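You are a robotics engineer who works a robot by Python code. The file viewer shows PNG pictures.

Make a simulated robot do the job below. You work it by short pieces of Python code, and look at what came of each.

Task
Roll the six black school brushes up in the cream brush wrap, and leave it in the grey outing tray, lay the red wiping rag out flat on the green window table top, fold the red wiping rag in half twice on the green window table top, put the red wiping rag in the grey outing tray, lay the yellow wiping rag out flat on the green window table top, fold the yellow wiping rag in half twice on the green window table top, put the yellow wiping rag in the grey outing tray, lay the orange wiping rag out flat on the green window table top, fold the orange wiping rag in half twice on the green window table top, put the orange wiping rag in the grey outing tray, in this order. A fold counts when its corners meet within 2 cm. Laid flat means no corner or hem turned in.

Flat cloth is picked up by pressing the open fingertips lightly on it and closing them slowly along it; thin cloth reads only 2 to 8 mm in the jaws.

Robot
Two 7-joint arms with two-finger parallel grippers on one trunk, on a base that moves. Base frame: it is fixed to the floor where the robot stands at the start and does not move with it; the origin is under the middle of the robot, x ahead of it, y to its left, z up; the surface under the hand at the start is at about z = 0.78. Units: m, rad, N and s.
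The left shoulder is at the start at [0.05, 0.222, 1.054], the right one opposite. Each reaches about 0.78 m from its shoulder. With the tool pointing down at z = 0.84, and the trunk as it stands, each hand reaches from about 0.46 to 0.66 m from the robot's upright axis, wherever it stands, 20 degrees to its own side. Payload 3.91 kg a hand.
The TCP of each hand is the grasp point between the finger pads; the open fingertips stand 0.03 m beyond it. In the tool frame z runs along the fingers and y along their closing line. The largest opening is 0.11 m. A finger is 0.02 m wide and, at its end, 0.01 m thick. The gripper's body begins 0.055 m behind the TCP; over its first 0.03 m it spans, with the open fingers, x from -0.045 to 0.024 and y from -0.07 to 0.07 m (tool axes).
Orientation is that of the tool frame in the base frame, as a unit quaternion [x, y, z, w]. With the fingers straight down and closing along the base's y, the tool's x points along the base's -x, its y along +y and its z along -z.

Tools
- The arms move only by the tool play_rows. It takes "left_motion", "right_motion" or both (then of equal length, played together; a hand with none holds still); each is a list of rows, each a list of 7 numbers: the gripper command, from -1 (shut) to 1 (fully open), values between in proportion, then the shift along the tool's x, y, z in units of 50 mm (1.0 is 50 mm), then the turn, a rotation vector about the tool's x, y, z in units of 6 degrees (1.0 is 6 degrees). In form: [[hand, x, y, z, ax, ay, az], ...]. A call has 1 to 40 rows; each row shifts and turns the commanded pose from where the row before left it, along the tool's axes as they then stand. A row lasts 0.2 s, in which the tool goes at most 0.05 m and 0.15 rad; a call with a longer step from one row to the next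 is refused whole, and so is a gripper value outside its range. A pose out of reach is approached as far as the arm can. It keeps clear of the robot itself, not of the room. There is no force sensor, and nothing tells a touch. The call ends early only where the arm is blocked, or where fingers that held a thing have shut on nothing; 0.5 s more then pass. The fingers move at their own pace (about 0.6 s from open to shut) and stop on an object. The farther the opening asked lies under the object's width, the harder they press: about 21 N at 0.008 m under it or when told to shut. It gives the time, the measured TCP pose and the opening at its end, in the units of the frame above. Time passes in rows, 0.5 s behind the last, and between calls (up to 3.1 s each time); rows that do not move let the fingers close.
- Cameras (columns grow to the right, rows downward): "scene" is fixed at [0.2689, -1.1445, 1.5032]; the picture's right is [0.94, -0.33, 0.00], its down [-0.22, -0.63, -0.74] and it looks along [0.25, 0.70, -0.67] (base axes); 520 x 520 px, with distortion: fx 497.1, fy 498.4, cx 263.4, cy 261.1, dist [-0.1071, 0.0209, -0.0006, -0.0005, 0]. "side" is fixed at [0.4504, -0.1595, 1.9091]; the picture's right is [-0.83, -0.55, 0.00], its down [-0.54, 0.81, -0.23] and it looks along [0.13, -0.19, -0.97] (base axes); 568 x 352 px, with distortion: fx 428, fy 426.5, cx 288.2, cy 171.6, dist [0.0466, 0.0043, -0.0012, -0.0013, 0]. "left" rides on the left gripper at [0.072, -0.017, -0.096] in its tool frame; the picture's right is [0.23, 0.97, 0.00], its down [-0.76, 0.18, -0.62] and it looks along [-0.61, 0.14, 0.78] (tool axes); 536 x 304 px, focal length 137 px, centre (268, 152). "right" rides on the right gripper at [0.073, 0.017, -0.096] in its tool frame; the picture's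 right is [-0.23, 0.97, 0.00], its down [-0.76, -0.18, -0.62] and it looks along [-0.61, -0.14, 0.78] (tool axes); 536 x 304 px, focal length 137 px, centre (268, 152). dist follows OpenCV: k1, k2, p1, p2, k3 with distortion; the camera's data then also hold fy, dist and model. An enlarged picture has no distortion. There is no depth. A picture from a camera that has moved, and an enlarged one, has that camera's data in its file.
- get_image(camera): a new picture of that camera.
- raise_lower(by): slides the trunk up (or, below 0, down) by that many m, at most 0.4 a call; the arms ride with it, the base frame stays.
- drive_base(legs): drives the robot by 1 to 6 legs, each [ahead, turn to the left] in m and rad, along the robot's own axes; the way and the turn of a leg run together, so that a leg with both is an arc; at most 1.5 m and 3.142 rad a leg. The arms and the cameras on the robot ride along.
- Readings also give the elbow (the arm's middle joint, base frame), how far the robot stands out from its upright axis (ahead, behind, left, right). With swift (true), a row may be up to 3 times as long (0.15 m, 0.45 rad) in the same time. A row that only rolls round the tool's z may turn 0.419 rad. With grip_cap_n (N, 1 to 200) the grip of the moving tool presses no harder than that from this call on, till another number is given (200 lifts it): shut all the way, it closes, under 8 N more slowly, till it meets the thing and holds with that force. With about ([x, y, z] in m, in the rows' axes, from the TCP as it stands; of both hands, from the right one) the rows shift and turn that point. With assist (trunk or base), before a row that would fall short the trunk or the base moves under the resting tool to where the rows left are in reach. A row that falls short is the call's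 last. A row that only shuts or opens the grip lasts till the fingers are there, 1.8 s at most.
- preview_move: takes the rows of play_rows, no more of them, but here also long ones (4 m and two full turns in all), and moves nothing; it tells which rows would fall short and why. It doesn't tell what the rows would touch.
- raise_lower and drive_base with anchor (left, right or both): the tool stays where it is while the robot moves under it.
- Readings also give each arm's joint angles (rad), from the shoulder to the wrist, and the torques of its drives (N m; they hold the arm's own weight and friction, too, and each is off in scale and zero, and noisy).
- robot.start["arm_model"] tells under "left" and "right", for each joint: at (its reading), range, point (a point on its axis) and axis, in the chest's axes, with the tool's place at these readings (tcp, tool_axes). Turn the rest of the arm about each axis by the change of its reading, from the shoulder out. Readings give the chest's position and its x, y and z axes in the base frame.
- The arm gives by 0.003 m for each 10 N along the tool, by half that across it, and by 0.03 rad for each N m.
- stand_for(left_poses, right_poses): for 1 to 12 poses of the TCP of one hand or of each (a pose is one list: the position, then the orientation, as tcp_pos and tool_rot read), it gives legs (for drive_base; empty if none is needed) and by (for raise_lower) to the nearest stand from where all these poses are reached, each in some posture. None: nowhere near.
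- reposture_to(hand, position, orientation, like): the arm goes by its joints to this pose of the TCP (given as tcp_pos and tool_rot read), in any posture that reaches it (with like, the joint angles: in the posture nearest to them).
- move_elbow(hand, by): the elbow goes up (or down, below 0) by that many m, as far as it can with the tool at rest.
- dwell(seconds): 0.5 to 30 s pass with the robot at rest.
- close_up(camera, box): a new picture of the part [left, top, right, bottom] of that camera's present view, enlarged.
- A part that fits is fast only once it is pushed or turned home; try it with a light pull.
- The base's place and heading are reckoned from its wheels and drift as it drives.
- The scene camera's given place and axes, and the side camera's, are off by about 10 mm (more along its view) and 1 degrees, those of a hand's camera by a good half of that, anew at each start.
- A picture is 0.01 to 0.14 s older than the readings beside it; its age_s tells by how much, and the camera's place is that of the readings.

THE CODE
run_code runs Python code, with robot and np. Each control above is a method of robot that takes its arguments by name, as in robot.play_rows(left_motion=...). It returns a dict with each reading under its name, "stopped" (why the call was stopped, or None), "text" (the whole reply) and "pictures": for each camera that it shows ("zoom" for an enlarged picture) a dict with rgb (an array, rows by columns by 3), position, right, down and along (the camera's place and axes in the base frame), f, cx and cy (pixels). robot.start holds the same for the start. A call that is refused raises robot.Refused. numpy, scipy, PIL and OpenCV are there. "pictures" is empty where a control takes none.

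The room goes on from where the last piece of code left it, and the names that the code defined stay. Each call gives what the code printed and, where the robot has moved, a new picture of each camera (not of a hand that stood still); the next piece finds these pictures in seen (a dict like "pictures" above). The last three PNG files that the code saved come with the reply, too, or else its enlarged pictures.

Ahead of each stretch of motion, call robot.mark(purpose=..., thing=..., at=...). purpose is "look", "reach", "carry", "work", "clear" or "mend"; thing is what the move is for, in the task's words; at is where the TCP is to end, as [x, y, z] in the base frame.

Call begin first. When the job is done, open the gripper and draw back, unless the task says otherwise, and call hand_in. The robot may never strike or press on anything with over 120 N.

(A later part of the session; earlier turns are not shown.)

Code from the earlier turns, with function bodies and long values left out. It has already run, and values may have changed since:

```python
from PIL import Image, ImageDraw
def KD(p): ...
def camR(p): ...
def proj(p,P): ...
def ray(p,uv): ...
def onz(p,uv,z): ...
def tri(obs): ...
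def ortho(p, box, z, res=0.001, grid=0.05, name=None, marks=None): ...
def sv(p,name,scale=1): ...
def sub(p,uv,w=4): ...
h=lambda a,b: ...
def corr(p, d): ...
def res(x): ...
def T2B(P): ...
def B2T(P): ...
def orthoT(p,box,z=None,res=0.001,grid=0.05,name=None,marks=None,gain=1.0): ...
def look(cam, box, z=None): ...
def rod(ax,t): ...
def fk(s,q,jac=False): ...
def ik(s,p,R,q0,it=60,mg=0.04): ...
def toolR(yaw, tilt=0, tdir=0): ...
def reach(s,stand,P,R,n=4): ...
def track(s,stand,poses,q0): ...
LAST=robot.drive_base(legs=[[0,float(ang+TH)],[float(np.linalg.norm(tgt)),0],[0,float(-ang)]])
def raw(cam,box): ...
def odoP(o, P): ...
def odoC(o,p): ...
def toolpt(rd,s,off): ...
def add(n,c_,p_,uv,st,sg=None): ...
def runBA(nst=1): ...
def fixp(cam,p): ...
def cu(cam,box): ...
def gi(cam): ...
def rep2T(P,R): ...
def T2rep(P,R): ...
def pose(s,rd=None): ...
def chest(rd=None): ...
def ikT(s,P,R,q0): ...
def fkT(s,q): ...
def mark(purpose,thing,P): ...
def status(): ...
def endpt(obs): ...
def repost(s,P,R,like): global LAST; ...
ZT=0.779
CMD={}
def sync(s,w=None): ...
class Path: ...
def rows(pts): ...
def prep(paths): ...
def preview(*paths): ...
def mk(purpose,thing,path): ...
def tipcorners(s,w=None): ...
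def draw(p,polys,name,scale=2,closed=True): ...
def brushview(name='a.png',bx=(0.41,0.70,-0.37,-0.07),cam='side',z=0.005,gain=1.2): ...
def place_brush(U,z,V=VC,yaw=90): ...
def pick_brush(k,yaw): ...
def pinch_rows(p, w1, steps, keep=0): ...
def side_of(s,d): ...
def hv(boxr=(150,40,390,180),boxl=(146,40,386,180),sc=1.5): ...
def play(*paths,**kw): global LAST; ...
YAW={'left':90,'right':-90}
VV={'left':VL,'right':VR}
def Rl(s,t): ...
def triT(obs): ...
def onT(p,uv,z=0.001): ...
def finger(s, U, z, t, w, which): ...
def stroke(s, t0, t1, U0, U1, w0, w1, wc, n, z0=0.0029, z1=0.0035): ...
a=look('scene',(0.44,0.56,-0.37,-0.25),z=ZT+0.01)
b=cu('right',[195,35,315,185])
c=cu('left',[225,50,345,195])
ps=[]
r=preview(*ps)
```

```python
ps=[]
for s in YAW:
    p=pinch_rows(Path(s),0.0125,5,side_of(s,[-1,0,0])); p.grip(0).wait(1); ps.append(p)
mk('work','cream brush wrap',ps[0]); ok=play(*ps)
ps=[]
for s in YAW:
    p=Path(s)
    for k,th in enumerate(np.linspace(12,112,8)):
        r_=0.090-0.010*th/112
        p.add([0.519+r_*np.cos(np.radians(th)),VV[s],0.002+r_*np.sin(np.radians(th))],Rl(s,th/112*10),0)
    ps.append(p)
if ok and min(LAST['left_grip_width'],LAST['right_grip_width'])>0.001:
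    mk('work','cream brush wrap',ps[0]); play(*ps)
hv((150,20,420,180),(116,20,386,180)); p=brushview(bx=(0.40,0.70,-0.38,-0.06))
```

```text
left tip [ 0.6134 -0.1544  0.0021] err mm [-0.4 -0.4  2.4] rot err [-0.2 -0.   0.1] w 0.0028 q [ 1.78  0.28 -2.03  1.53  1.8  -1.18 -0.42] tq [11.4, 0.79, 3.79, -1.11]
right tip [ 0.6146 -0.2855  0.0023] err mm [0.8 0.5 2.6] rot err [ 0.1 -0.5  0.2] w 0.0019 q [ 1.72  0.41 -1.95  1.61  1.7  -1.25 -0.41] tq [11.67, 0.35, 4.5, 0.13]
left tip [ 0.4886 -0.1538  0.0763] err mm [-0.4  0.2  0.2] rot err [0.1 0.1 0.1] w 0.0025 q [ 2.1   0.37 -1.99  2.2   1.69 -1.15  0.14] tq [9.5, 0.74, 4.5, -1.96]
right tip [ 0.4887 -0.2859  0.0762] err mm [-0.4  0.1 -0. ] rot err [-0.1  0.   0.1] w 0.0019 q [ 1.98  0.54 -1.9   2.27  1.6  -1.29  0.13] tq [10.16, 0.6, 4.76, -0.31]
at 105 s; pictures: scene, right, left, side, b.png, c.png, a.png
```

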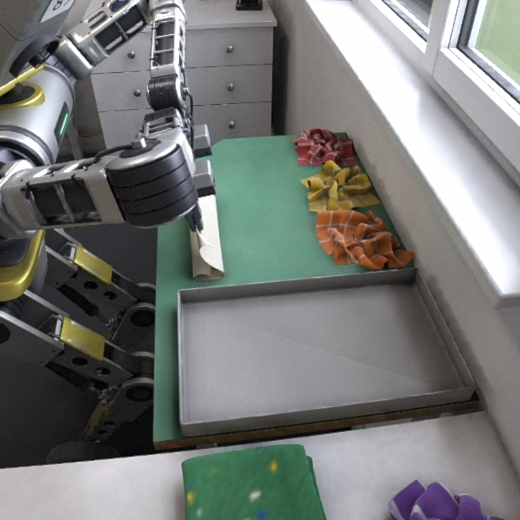

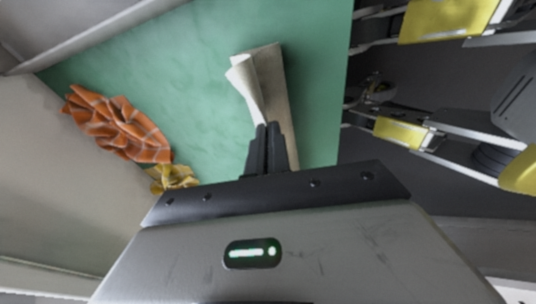

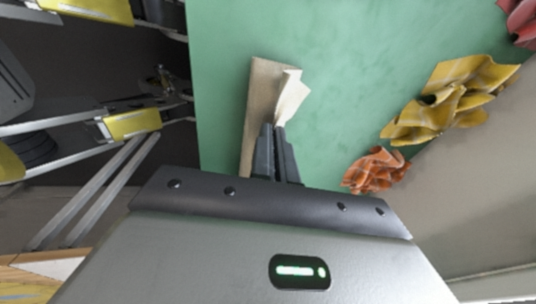

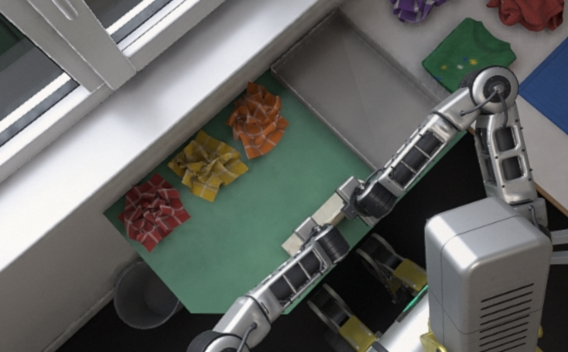

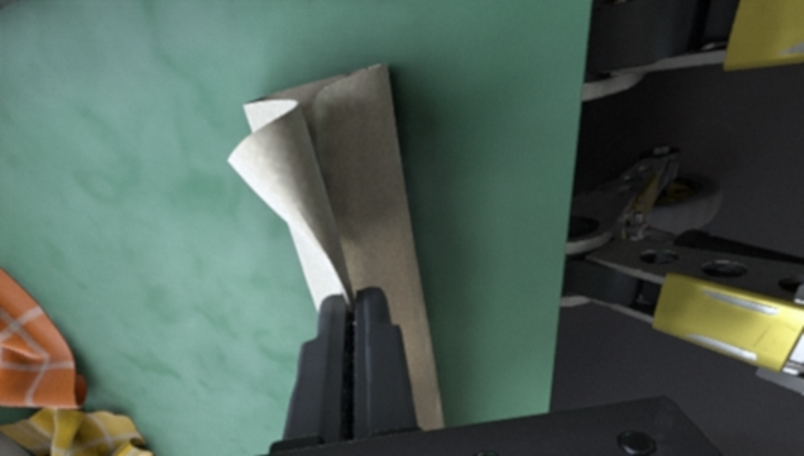

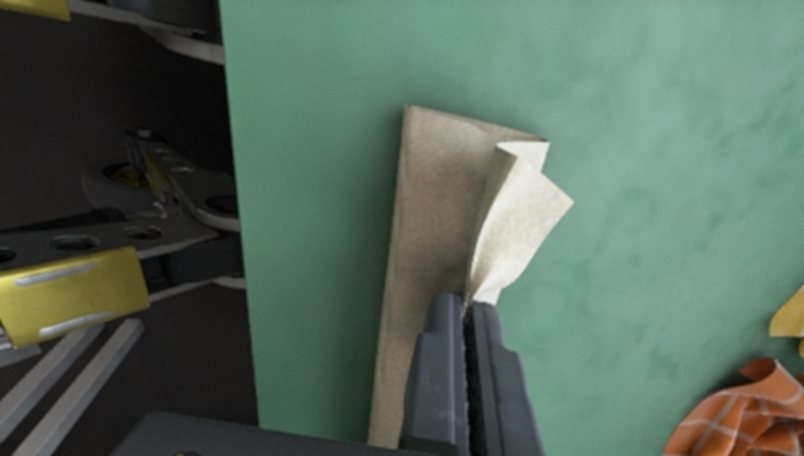

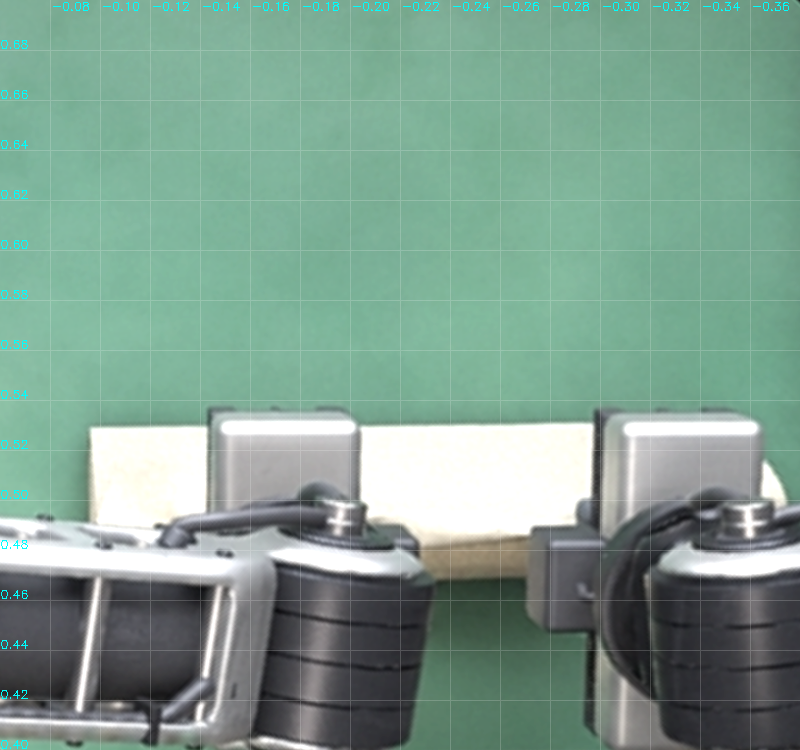

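```python
ps=[]
for s in YAW:
    p=Path(s)
    for u,z,t in((0.474,0.066,13),(0.462,0.053,15),(0.453,0.039,17),(0.447,0.026,19),(0.444,0.016,20),(0.443,0.013,20)): p.add([u,VV[s],z],Rl(s,t),0)
    ps.append(p)
r=preview(*ps)
if 'every row' in r['text']:
    mk('work','cream brush wrap',ps[0]); play(*ps)
    hv((150,20,420,180),(116,20,386,180)); p=brushview(bx=(0.38,0.60,-0.38,-0.06))
```

```text
6 rows: every row is in reach
left tip [ 0.4426 -0.1544  0.013 ] err mm [-0.4 -0.4 -0. ] rot err [-0.2  0.2  0.1] w 0.0025 q [ 2.    0.18 -2.13  2.42  1.19 -1.15  0.72] tq [7.98, 1.45, 3.24, 0.08]
right tip [ 0.4434 -0.286   0.0128] err mm [ 0.4  0.  -0.2] rot err [-0.   0.   0.1] w 0.0019 q [ 1.86  0.37 -2.08  2.5   1.11 -1.31  0.64] tq [9.24, 0.22, 4.3, 0.71]
at 108 s; pictures: scene, right, left, side, b.png, c.png, a.png
```

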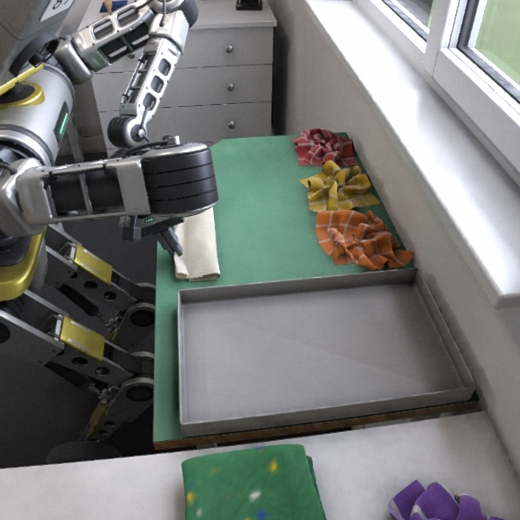

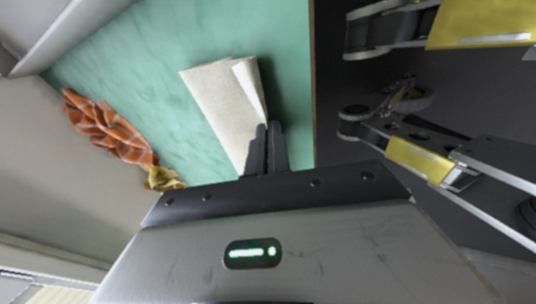

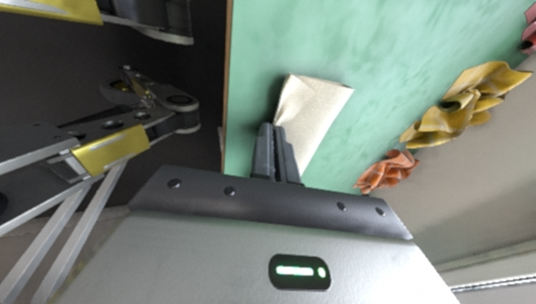

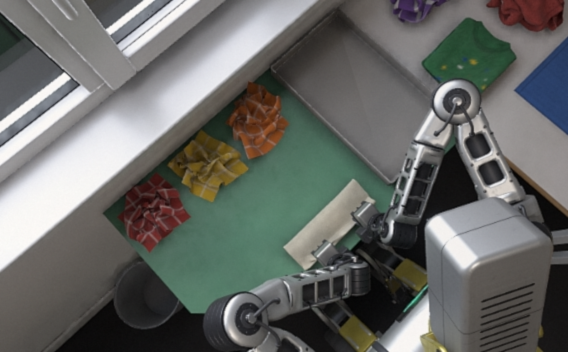

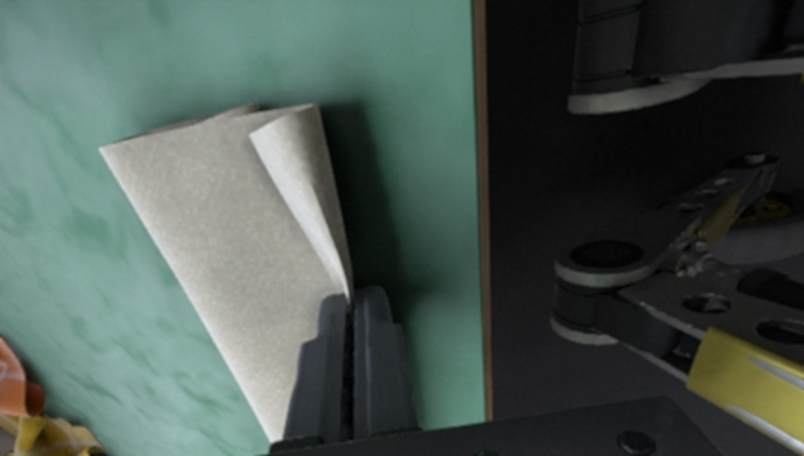

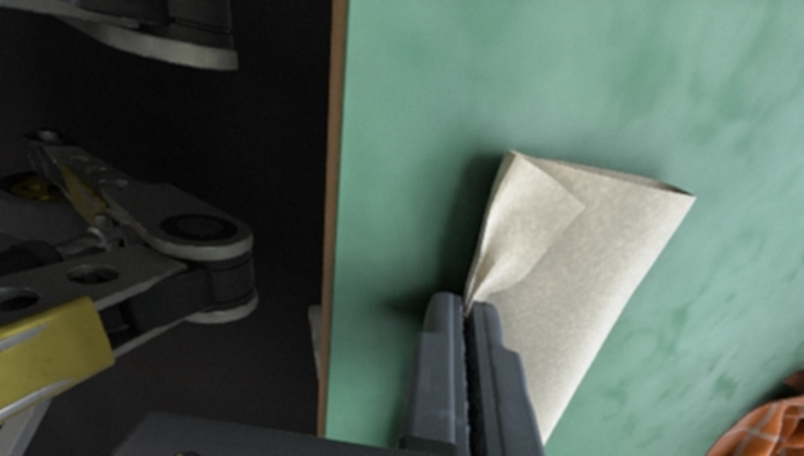

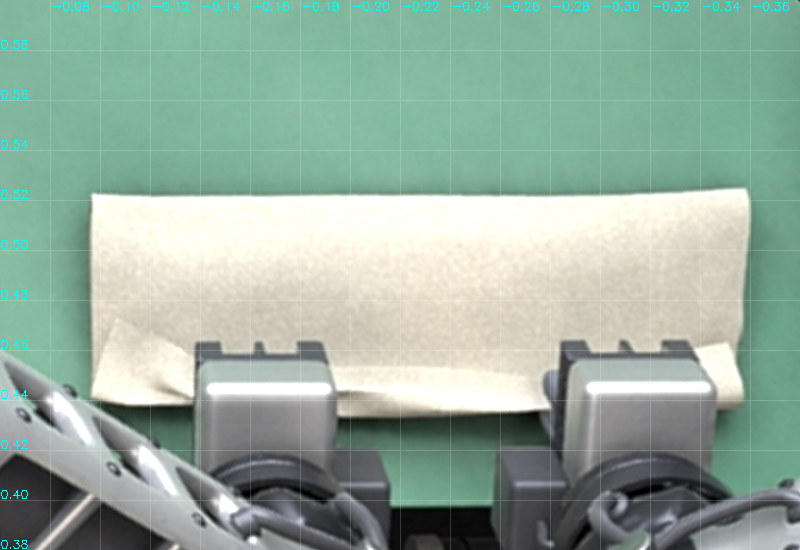

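```python
ps=[]
for s in YAW:
    p=Path(s)
    for w,z in((0.014,0.014),(0.026,0.018)): p.add(*finger(s,0.444,z,20,w,1))
    p.wait(1); ps.append(p)
L,Rr=ps
L.to([0.56,0.04,0.10],toolR(150),0.04,via=[L.end[0]+[-0.012,0,0.07],[0.48,-0.08,0.11]],n=11)
Rr.to([0.492,-0.223,0.045],Rl('right',0),0.074,via=[Rr.end[0]+[-0.012,0,0.06],[0.47,-0.27,0.08]],n=11,wt=(0.2,0.9))
r=preview(L,Rr)
if 'every row' in r['text']:
    mk('clear','cream brush wrap',L); play(L,Rr)
    b=cu('right',(150,20,420,180)); sv(b,'b.png',1.5); p=brushview(bx=(0.38,0.60,-0.38,-0.06))
    c=look('scene',(0.41,0.54,-0.37,-0.25),z=ZT+0.01); sv(c,'c.png',1.5)
```

```text
14 rows: right hand would fall short: row 2 (row 2: joint 4 at its end (1 is at the shoulder); short by 0.006 m and 0.0 rad; another posture of the arm reaches the last pose; with assist the robot looks for a place from which the rows are in reach)
at 108 s; pictures: scene, side
```

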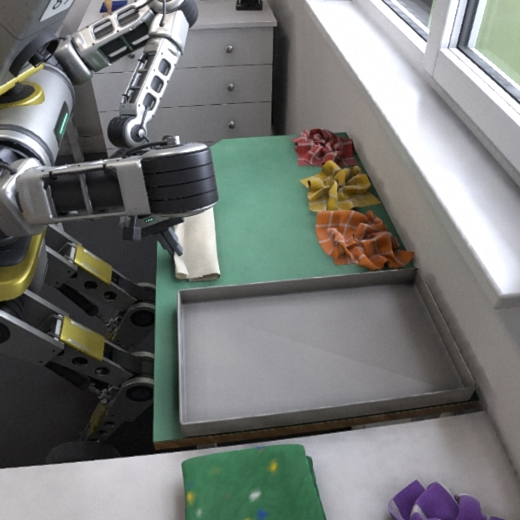

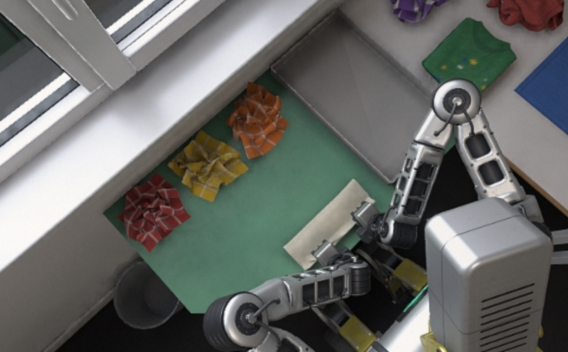

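```python
ps=[]
for s in YAW:
    p=Path(s)
    for w,z,t in((0.014,0.014,16),(0.026,0.018,11)): p.add(*finger(s,0.444,z,t,w,1))
    p.wait(1); ps.append(p)
L,Rr=ps
L.to([0.56,0.04,0.10],toolR(150),0.04,via=[L.end[0]+[0,0,0.07],[0.48,-0.08,0.11]],n=11)
Rr.to([0.492,-0.223,0.045],Rl('right',0),0.074,via=[Rr.end[0]+[0,0,0.06],[0.47,-0.27,0.08]],n=11,wt=(0.2,0.9),rt=(0,0.4))
r=preview(L,Rr)
if 'every row' in r['text']:
    mk('clear','cream brush wrap',L); play(L,Rr)
    b=cu('right',(150,20,420,180)); sv(b,'b.png',1.5); p=brushview(bx=(0.38,0.60,-0.38,-0.06))
    c=look('scene',(0.41,0.54,-0.37,-0.25),z=ZT+0.01); sv(c,'c.png',1.5)
```

```text
14 rows: every row is in reach
left tip [0.5594 0.0402 0.1003] err mm [-0.6  0.2  0.3] rot err [-0.  -0.  -0.2] w 0.0409 q [ 2.17  0.93 -2.16  1.95  1.86 -1.37  0.35] tq [9.16, -2.77, 4.98, -1.34]
right tip [ 0.4923 -0.2226  0.0454] err mm [0.3 0.4 0.4] rot err [-0.   0.2  0.2] w 0.0741 q [ 1.86  0.31 -1.89  1.98  1.74 -1.26  0.04] tq [11.83, 1.51, 5.87, -0.24]
at 113 s; pictures: scene, right, left, side, b.png, a.png, c.png
```

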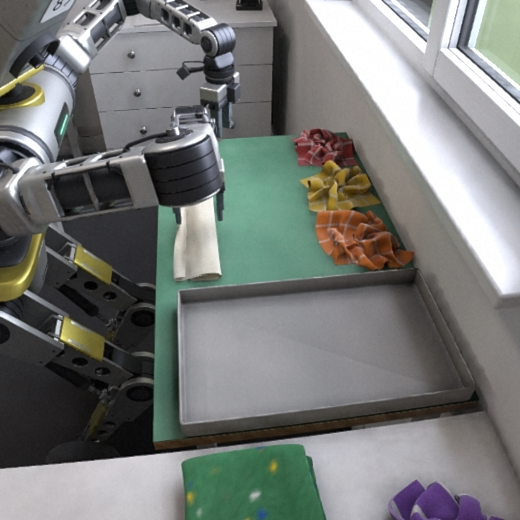

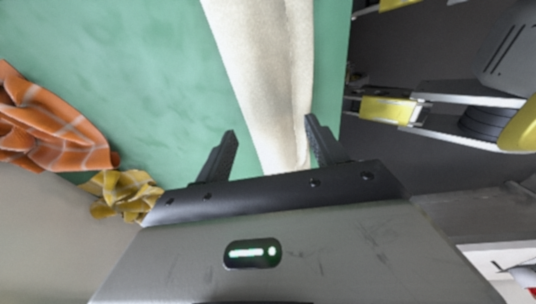

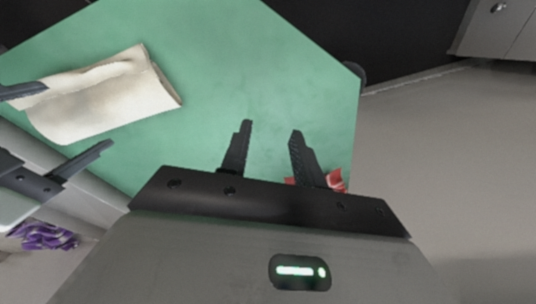

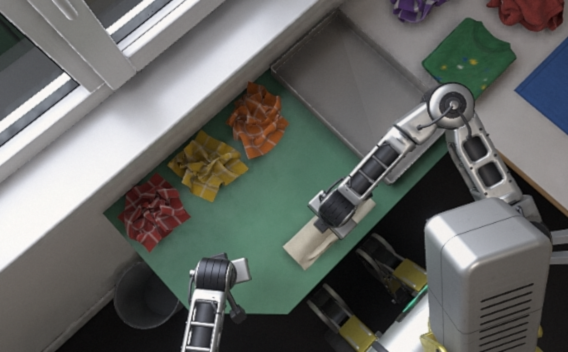

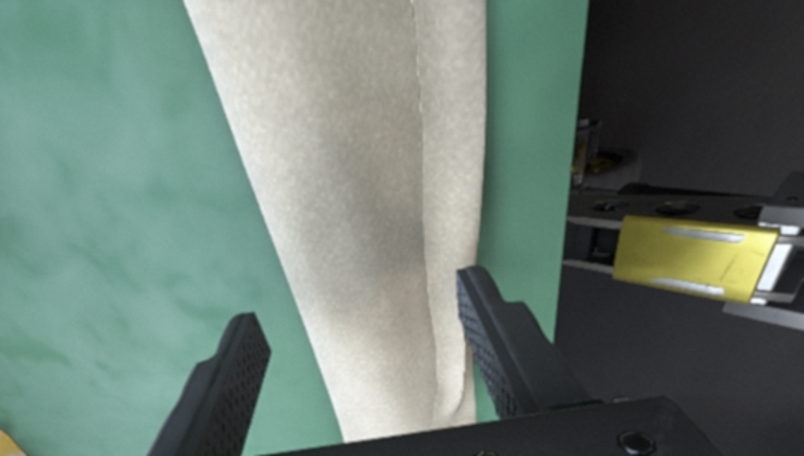

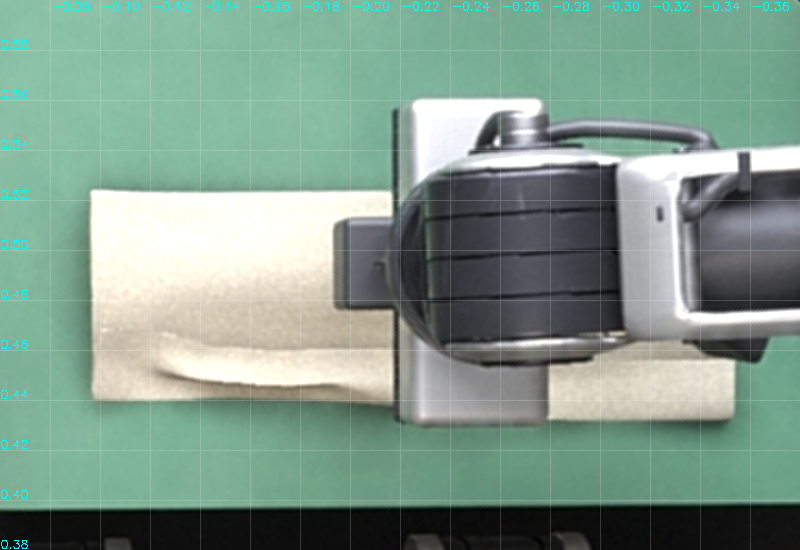

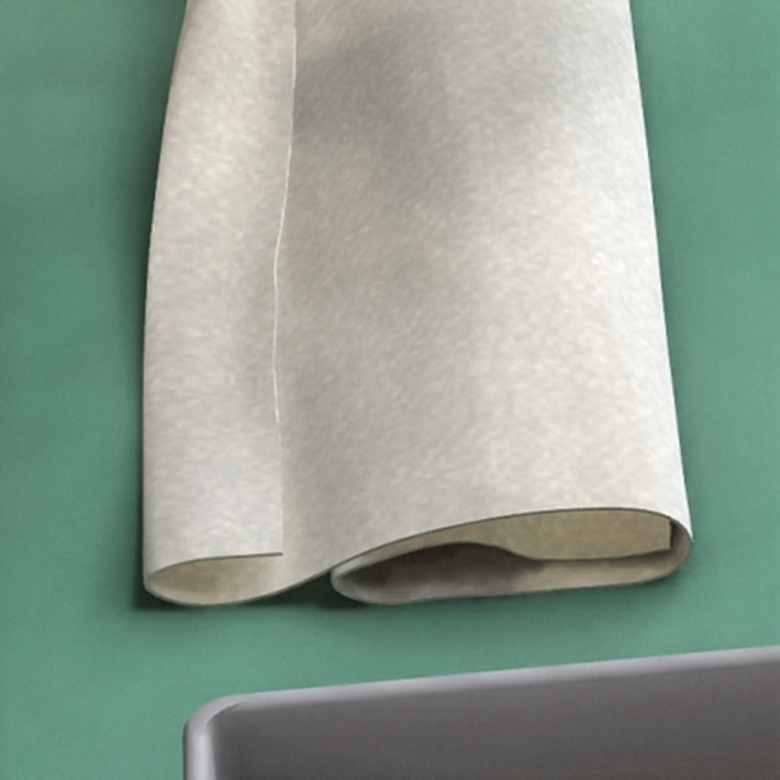

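```python
def onV(p,uv,V):
    d=B2T(ray(p,uv)); o=B2T(p['position']); return (o+d*((V-o[1])/d[:,1])[:,None]-[0,0,ZT])[:,[0,2]]
pts=np.array([(282,553),(200,557),(146,580),(180,603),(260,594),(331,570),(333,585),(380,603),(470,543),(530,560),(668,548),(690,545),(600,508),(620,590)])/1.5
print(onV(c,pts,-0.353).round(4))
```

```text
[[ 0.4574  0.0118]
 [ 0.4437  0.0125]
 [ 0.4341  0.0081]
 [ 0.4391  0.0019]
 [ 0.4527  0.0024]
 [ 0.4652  0.0067]
 [ 0.4652  0.003 ]
 [ 0.4727 -0.0024]
 [ 0.4891  0.0103]
 [ 0.499   0.0049]
 [ 0.5226  0.0049]
 [ 0.5264  0.0052]
 [ 0.5116  0.016 ]
 [ 0.5138 -0.0043]]
at 113 s; pictures: none, as the robot has not moved
```

```python
VV['right']=-0.223
p=Path('right')
def both(un,uf,z,t=0): return np.array([(un+uf)/2,VV['right'],z]),Rl('right',t),uf-un
for un,z in((0.464,0.03),(0.465,0.018),(0.464,0.0125),(0.459,0.009),(0.452,0.0075),(0.444,0.007),(0.436,0.0065),(0.428,0.006),(0.424,0.008),(0.428,0.018),(0.444,0.022)):
    p.add(*both(un,0.532,z))
mk('work','cream brush wrap',p); play(p)
b=cu('right',(150,0,420,180)); sv(b,'b.png',1.5); p=brushview(bx=(0.38,0.60,-0.38,-0.06))
c=look('scene',(0.39,0.54,-0.37,-0.25),z=ZT+0.01); sv(c,'c.png',1.5)
```

```text
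right tip [ 0.4879 -0.2233  0.0221] err mm [-0.1 -0.3  0.1] rot err [-0.   0.2  0.3] w 0.088 q [ 1.82  0.3  -1.93  2.    1.68 -1.22  0.07] tq [12.2, 0.93, 5.88, -0.3]
at 116 s; pictures: scene, right, side, b.png, a.png, c.png
```

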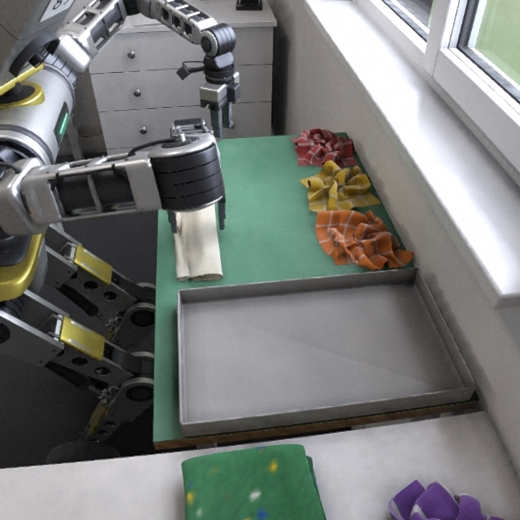

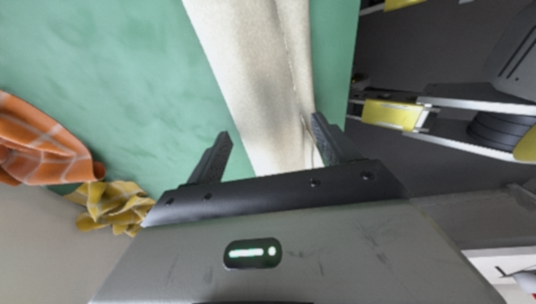

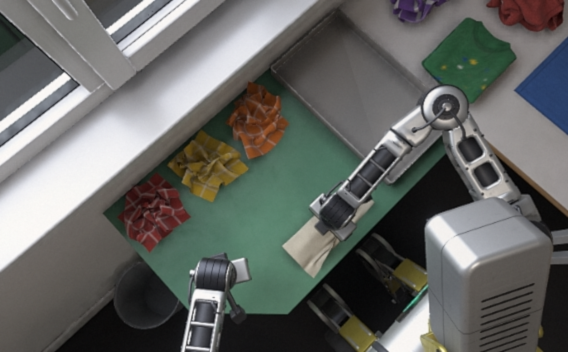

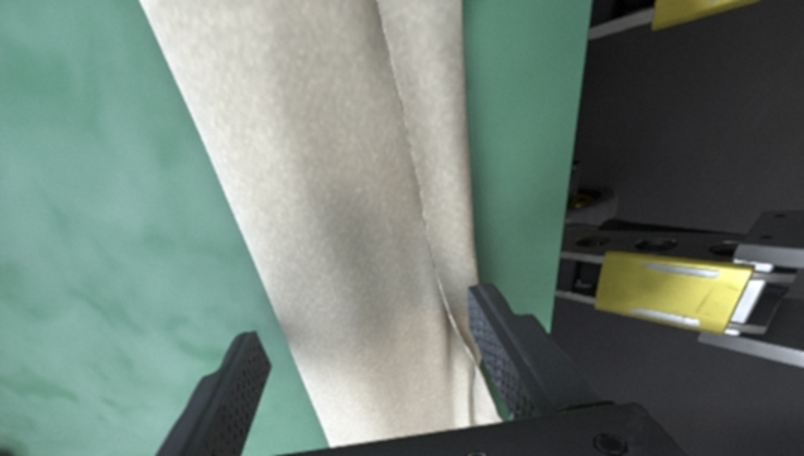

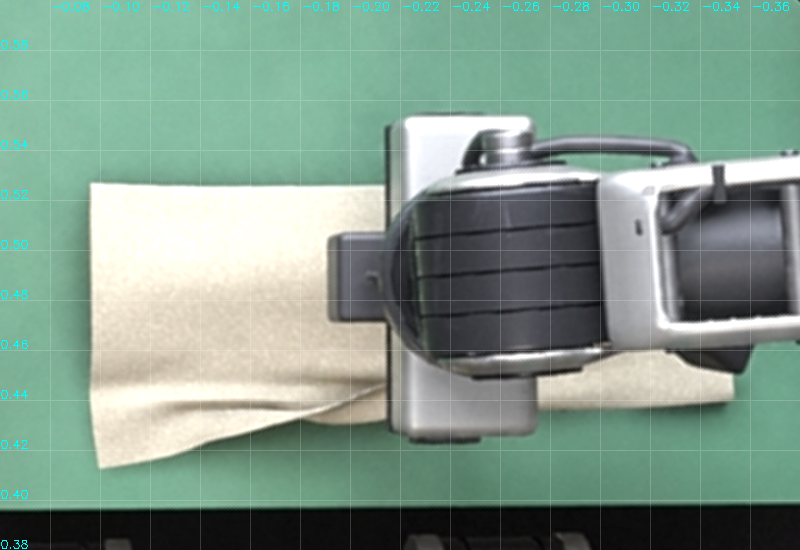

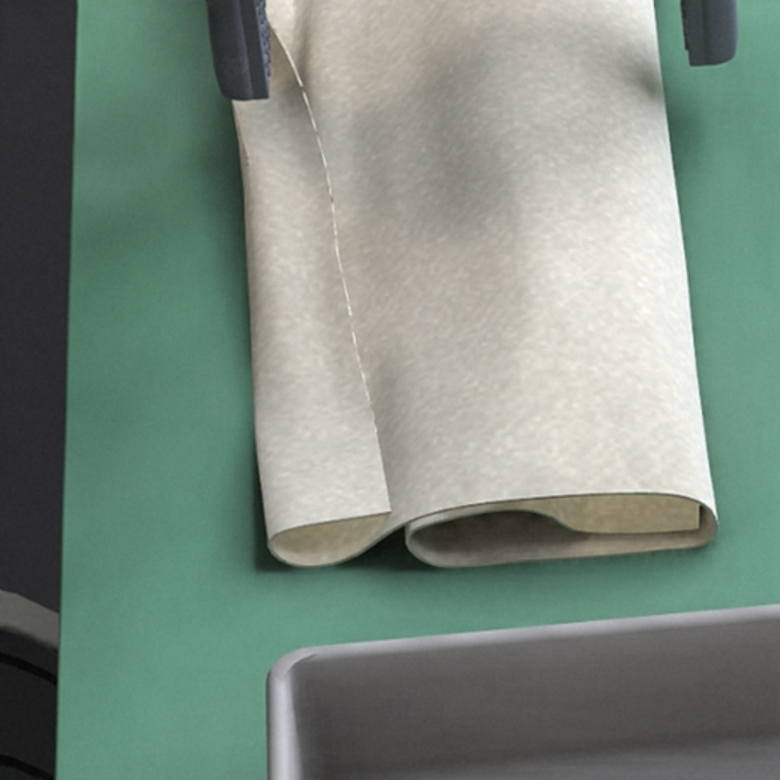

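```python
p=Path('right')
for un,z in((0.460,0.024),(0.466,0.019),(0.464,0.012),(0.461,0.006),(0.460,0.0025)):
    p.add(*both(un,0.531,z))
p.wait(1)
for w in(0.063,0.055,0.045,0.03): p.grip(w)
p.grip(0).wait(1)
mk('reach','cream brush wrap',p); play(p,grip_cap_n=200)
b=cu('right',(150,0,420,180)); sv(b,'b.png',1.5); p=brushview(bx=(0.38,0.60,-0.38,-0.06))
c=look('scene',(0.39,0.54,-0.37,-0.2),z=ZT+0.01); sv(c,'c.png',1.5)
```

```text
right tip [ 0.4957 -0.2226  0.0036] err mm [0.2 0.4 1.1] rot err [-0.   0.2  0. ] w 0.0394 q [ 1.77  0.29 -1.95  1.96  1.64 -1.2   0.06] tq [10.69, 0.71, 5.3, -0.28]
at 124 s; pictures: scene, right, side, b.png, a.png, c.png
```

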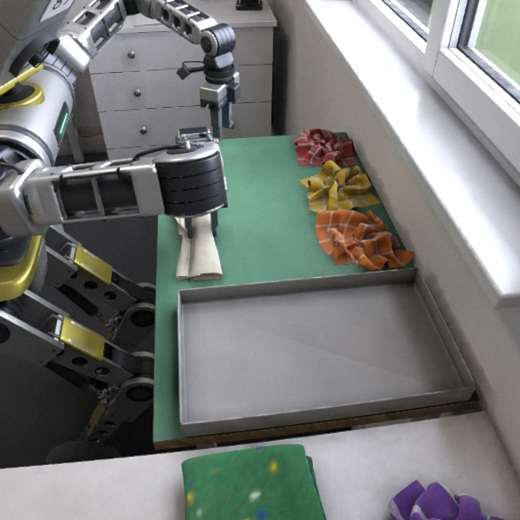

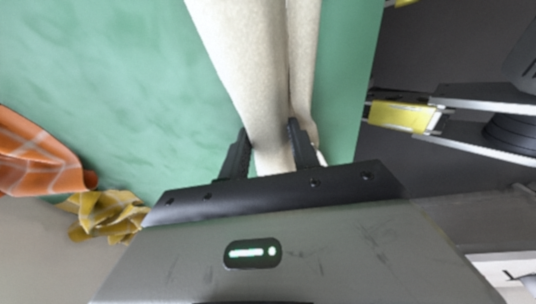

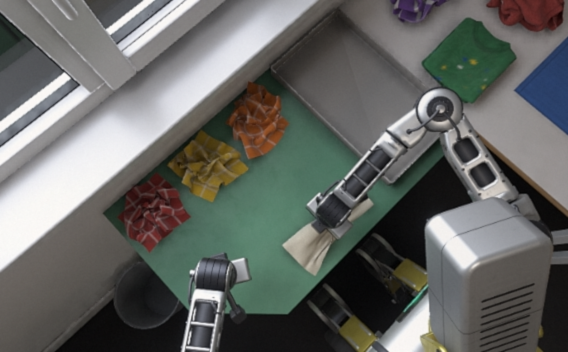

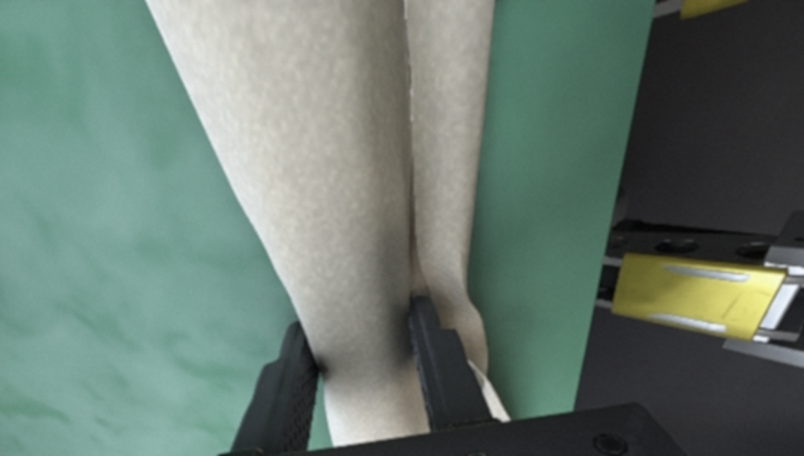

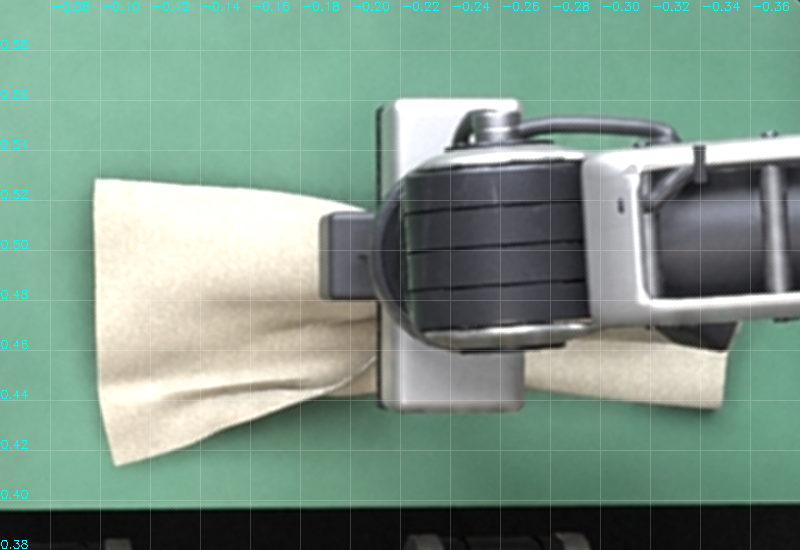

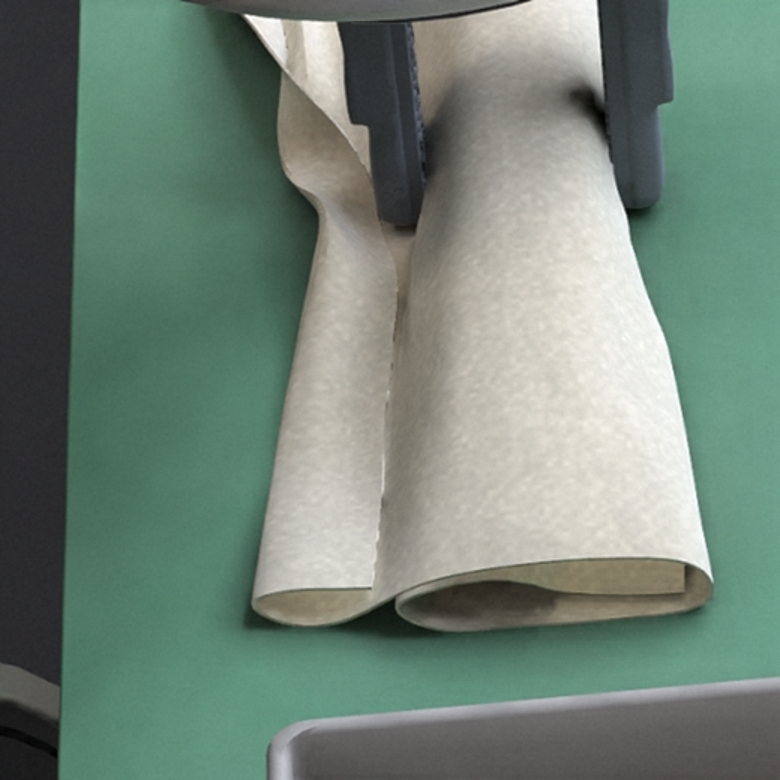

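```python
p=Path('right').to(d=[0.003,0,0.02],n=4)
mk('carry','cream brush wrap',p); ok=play(p)
if ok and LAST['right_grip_width']>0.015:
    p=Path('right').to(d=[0.012,-0.005,0.055],n=5); mk('carry','cream brush wrap',p); play(p)
b=cu('right',(150,0,420,180)); sv(b,'b.png',1.5); a=cu('left',(0,30,220,190)); sv(a,'a.png',1.5)
c=look('scene',(0.42,0.57,-0.37,-0.1),z=ZT+0.06); sv(c,'c.png',1.5)
```

```text
right tip [ 0.4988 -0.223   0.0226] err mm [ 0.3 -0.   0.1] rot err [0.1 0.2 0. ] w 0.0394 q [ 1.82  0.3  -1.93  1.96  1.7  -1.22  0.04] tq [12.3, 0.52, 6.3, -0.03]
right tip [ 0.5099 -0.2282  0.0774] err mm [-0.6 -0.2 -0.1] rot err [0.1 0.2 0.1] w 0.0394 q [ 1.9   0.34 -1.84  1.93  1.82 -1.32 -0.04] tq [12.09, 0.75, 6.04, -1.09]
at 127 s; pictures: scene, right, side, b.png, a.png, c.png
```

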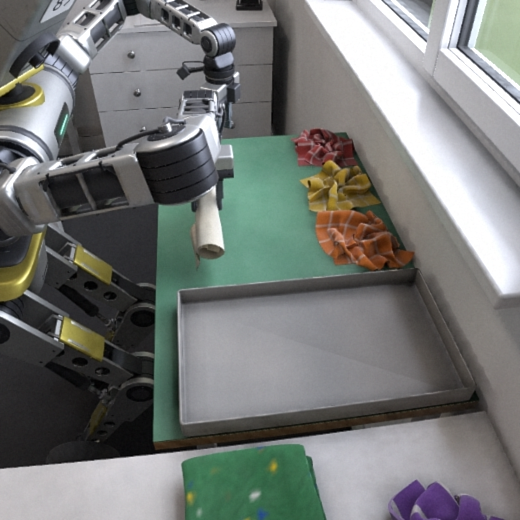

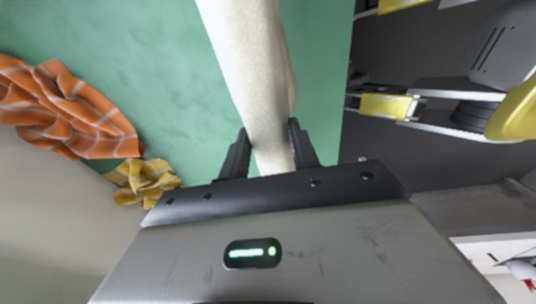

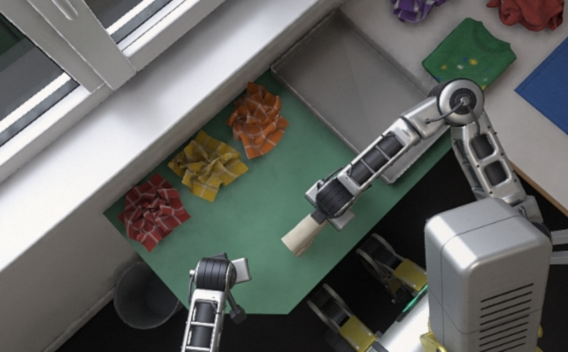

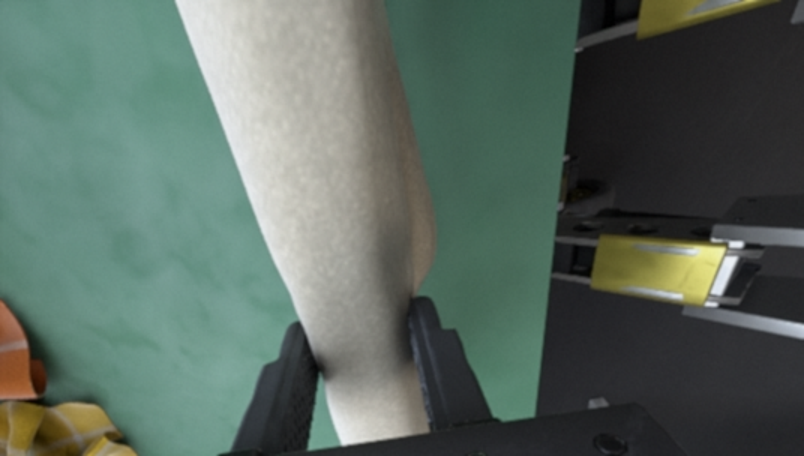

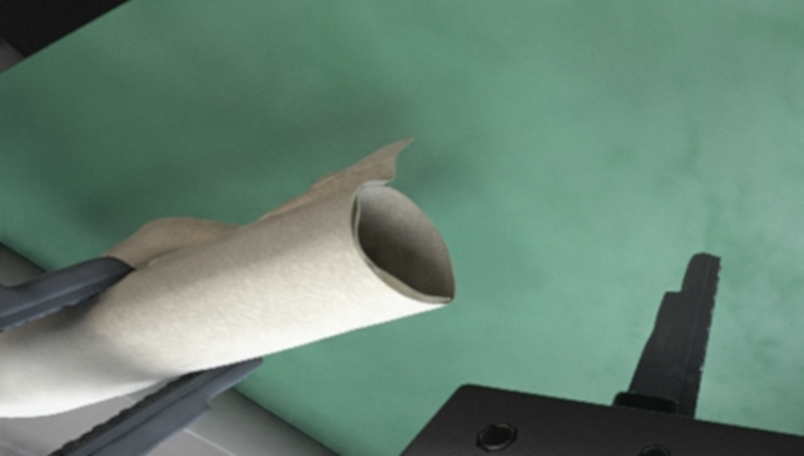

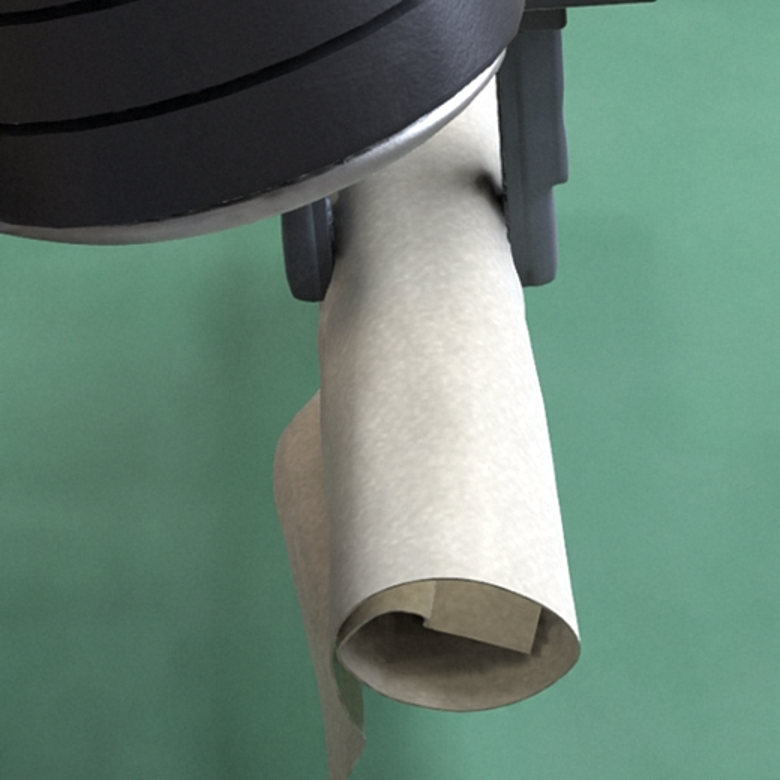

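```python
c=look('scene',(0.44,0.55,-0.37,-0.1),z=ZT+0.04); sv(c,'c.png',2)
b=look('side',(0.44,0.56,-0.37,-0.07),z=ZT+0.06); sv(b,'b.png',2)
print(onT(a,(412/1.5,139/1.5),0.02),onT(a,(412/1.5,139/1.5),0.03),onT(a,(412/1.5,139/1.5),0.04))
P0=CMD['right'][0]
p=Path('right').to([0.60,-0.555,0.075],toolR(0),via=[[0.53,-0.26,0.13],[0.60,-0.50,0.13]],v=0.13).to([0.60,-0.63,0.01],v=0.1)
preview(p);
```

```text
[ 0.4758 -0.1133  0.02  ] [ 0.4763 -0.1051  0.03  ] [ 0.4767 -0.0969  0.04  ]
19 rows: every row is in reach
at 128 s; pictures: scene, side, c.png, b.png
```

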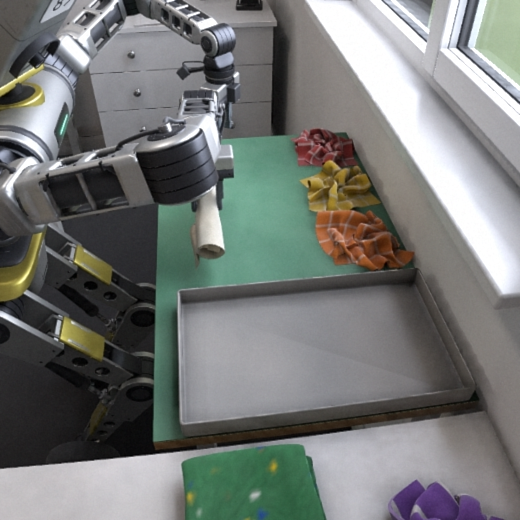

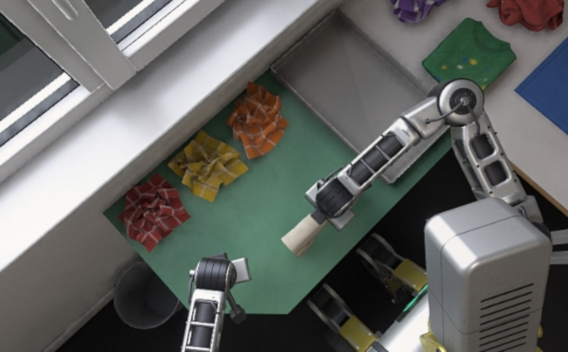

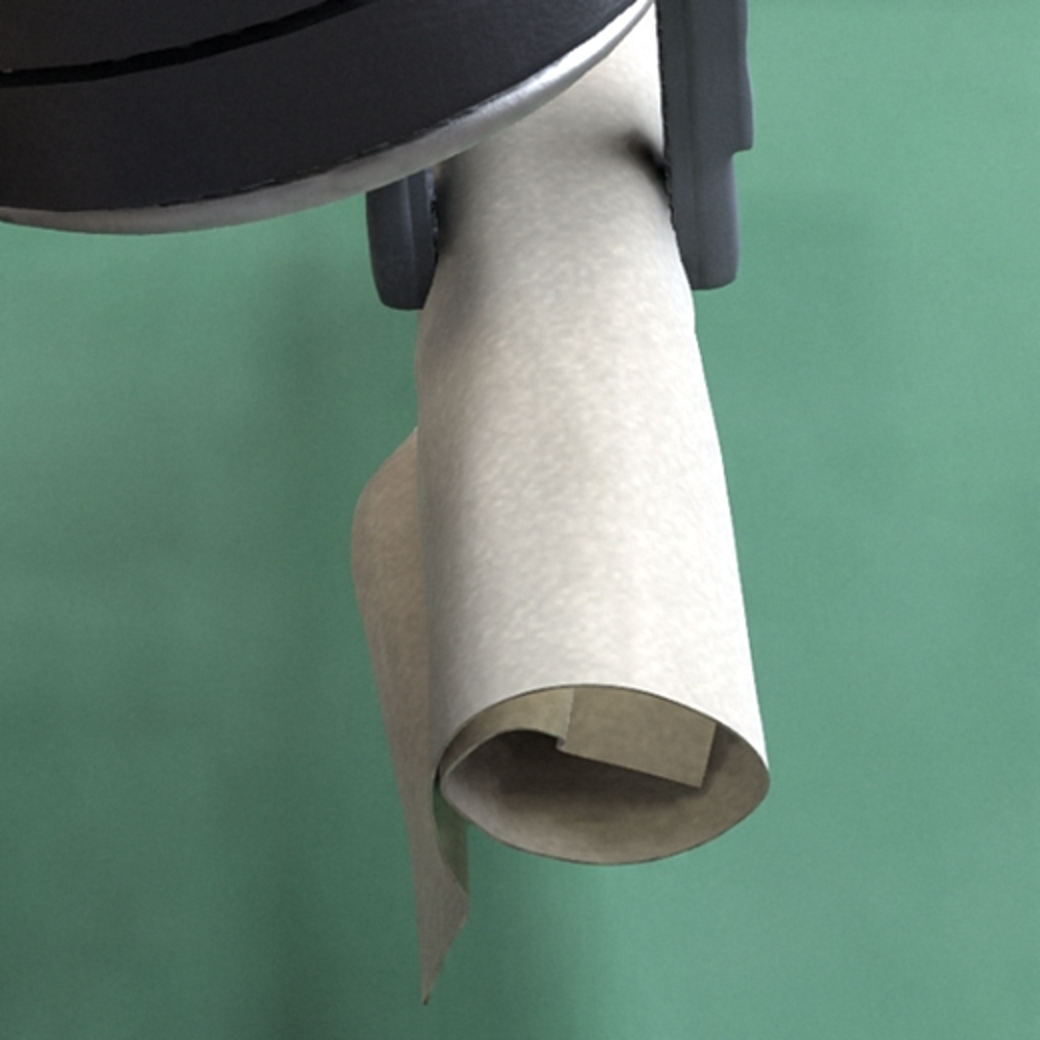

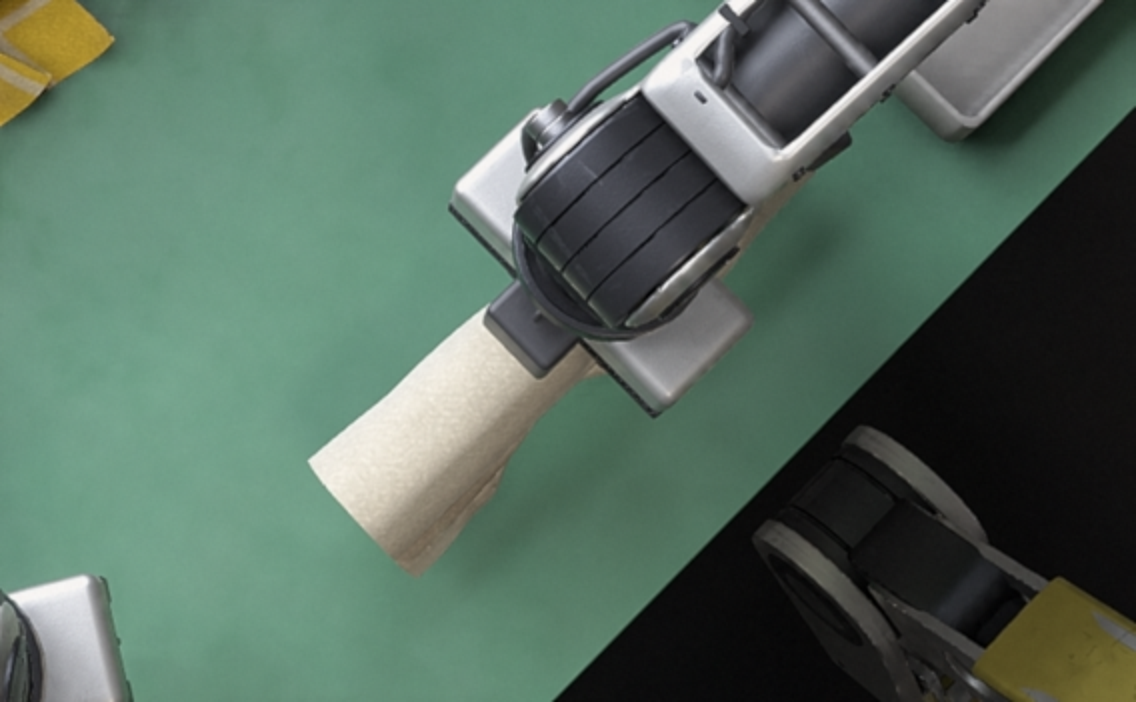

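```python
print(onV(c,np.array([(425,1003),(610,865)])/2,-0.358))
bx=(0.40,0.94,-0.73,-0.37)
a=look('side',bx); b=look('scene',bx)
ia=orthoT(a,bx,z=ZT+0.042,res=0.0007,grid=0.02,gain=1.3); ib=orthoT(b,bx,z=ZT+0.042,res=0.0007,grid=0.02)
Image.fromarray(np.hstack([ia,ib])).save('a.png')
```

```text
[[0.479  0.0305]
 [0.5106 0.0576]]
at 128 s; pictures: a.png
```

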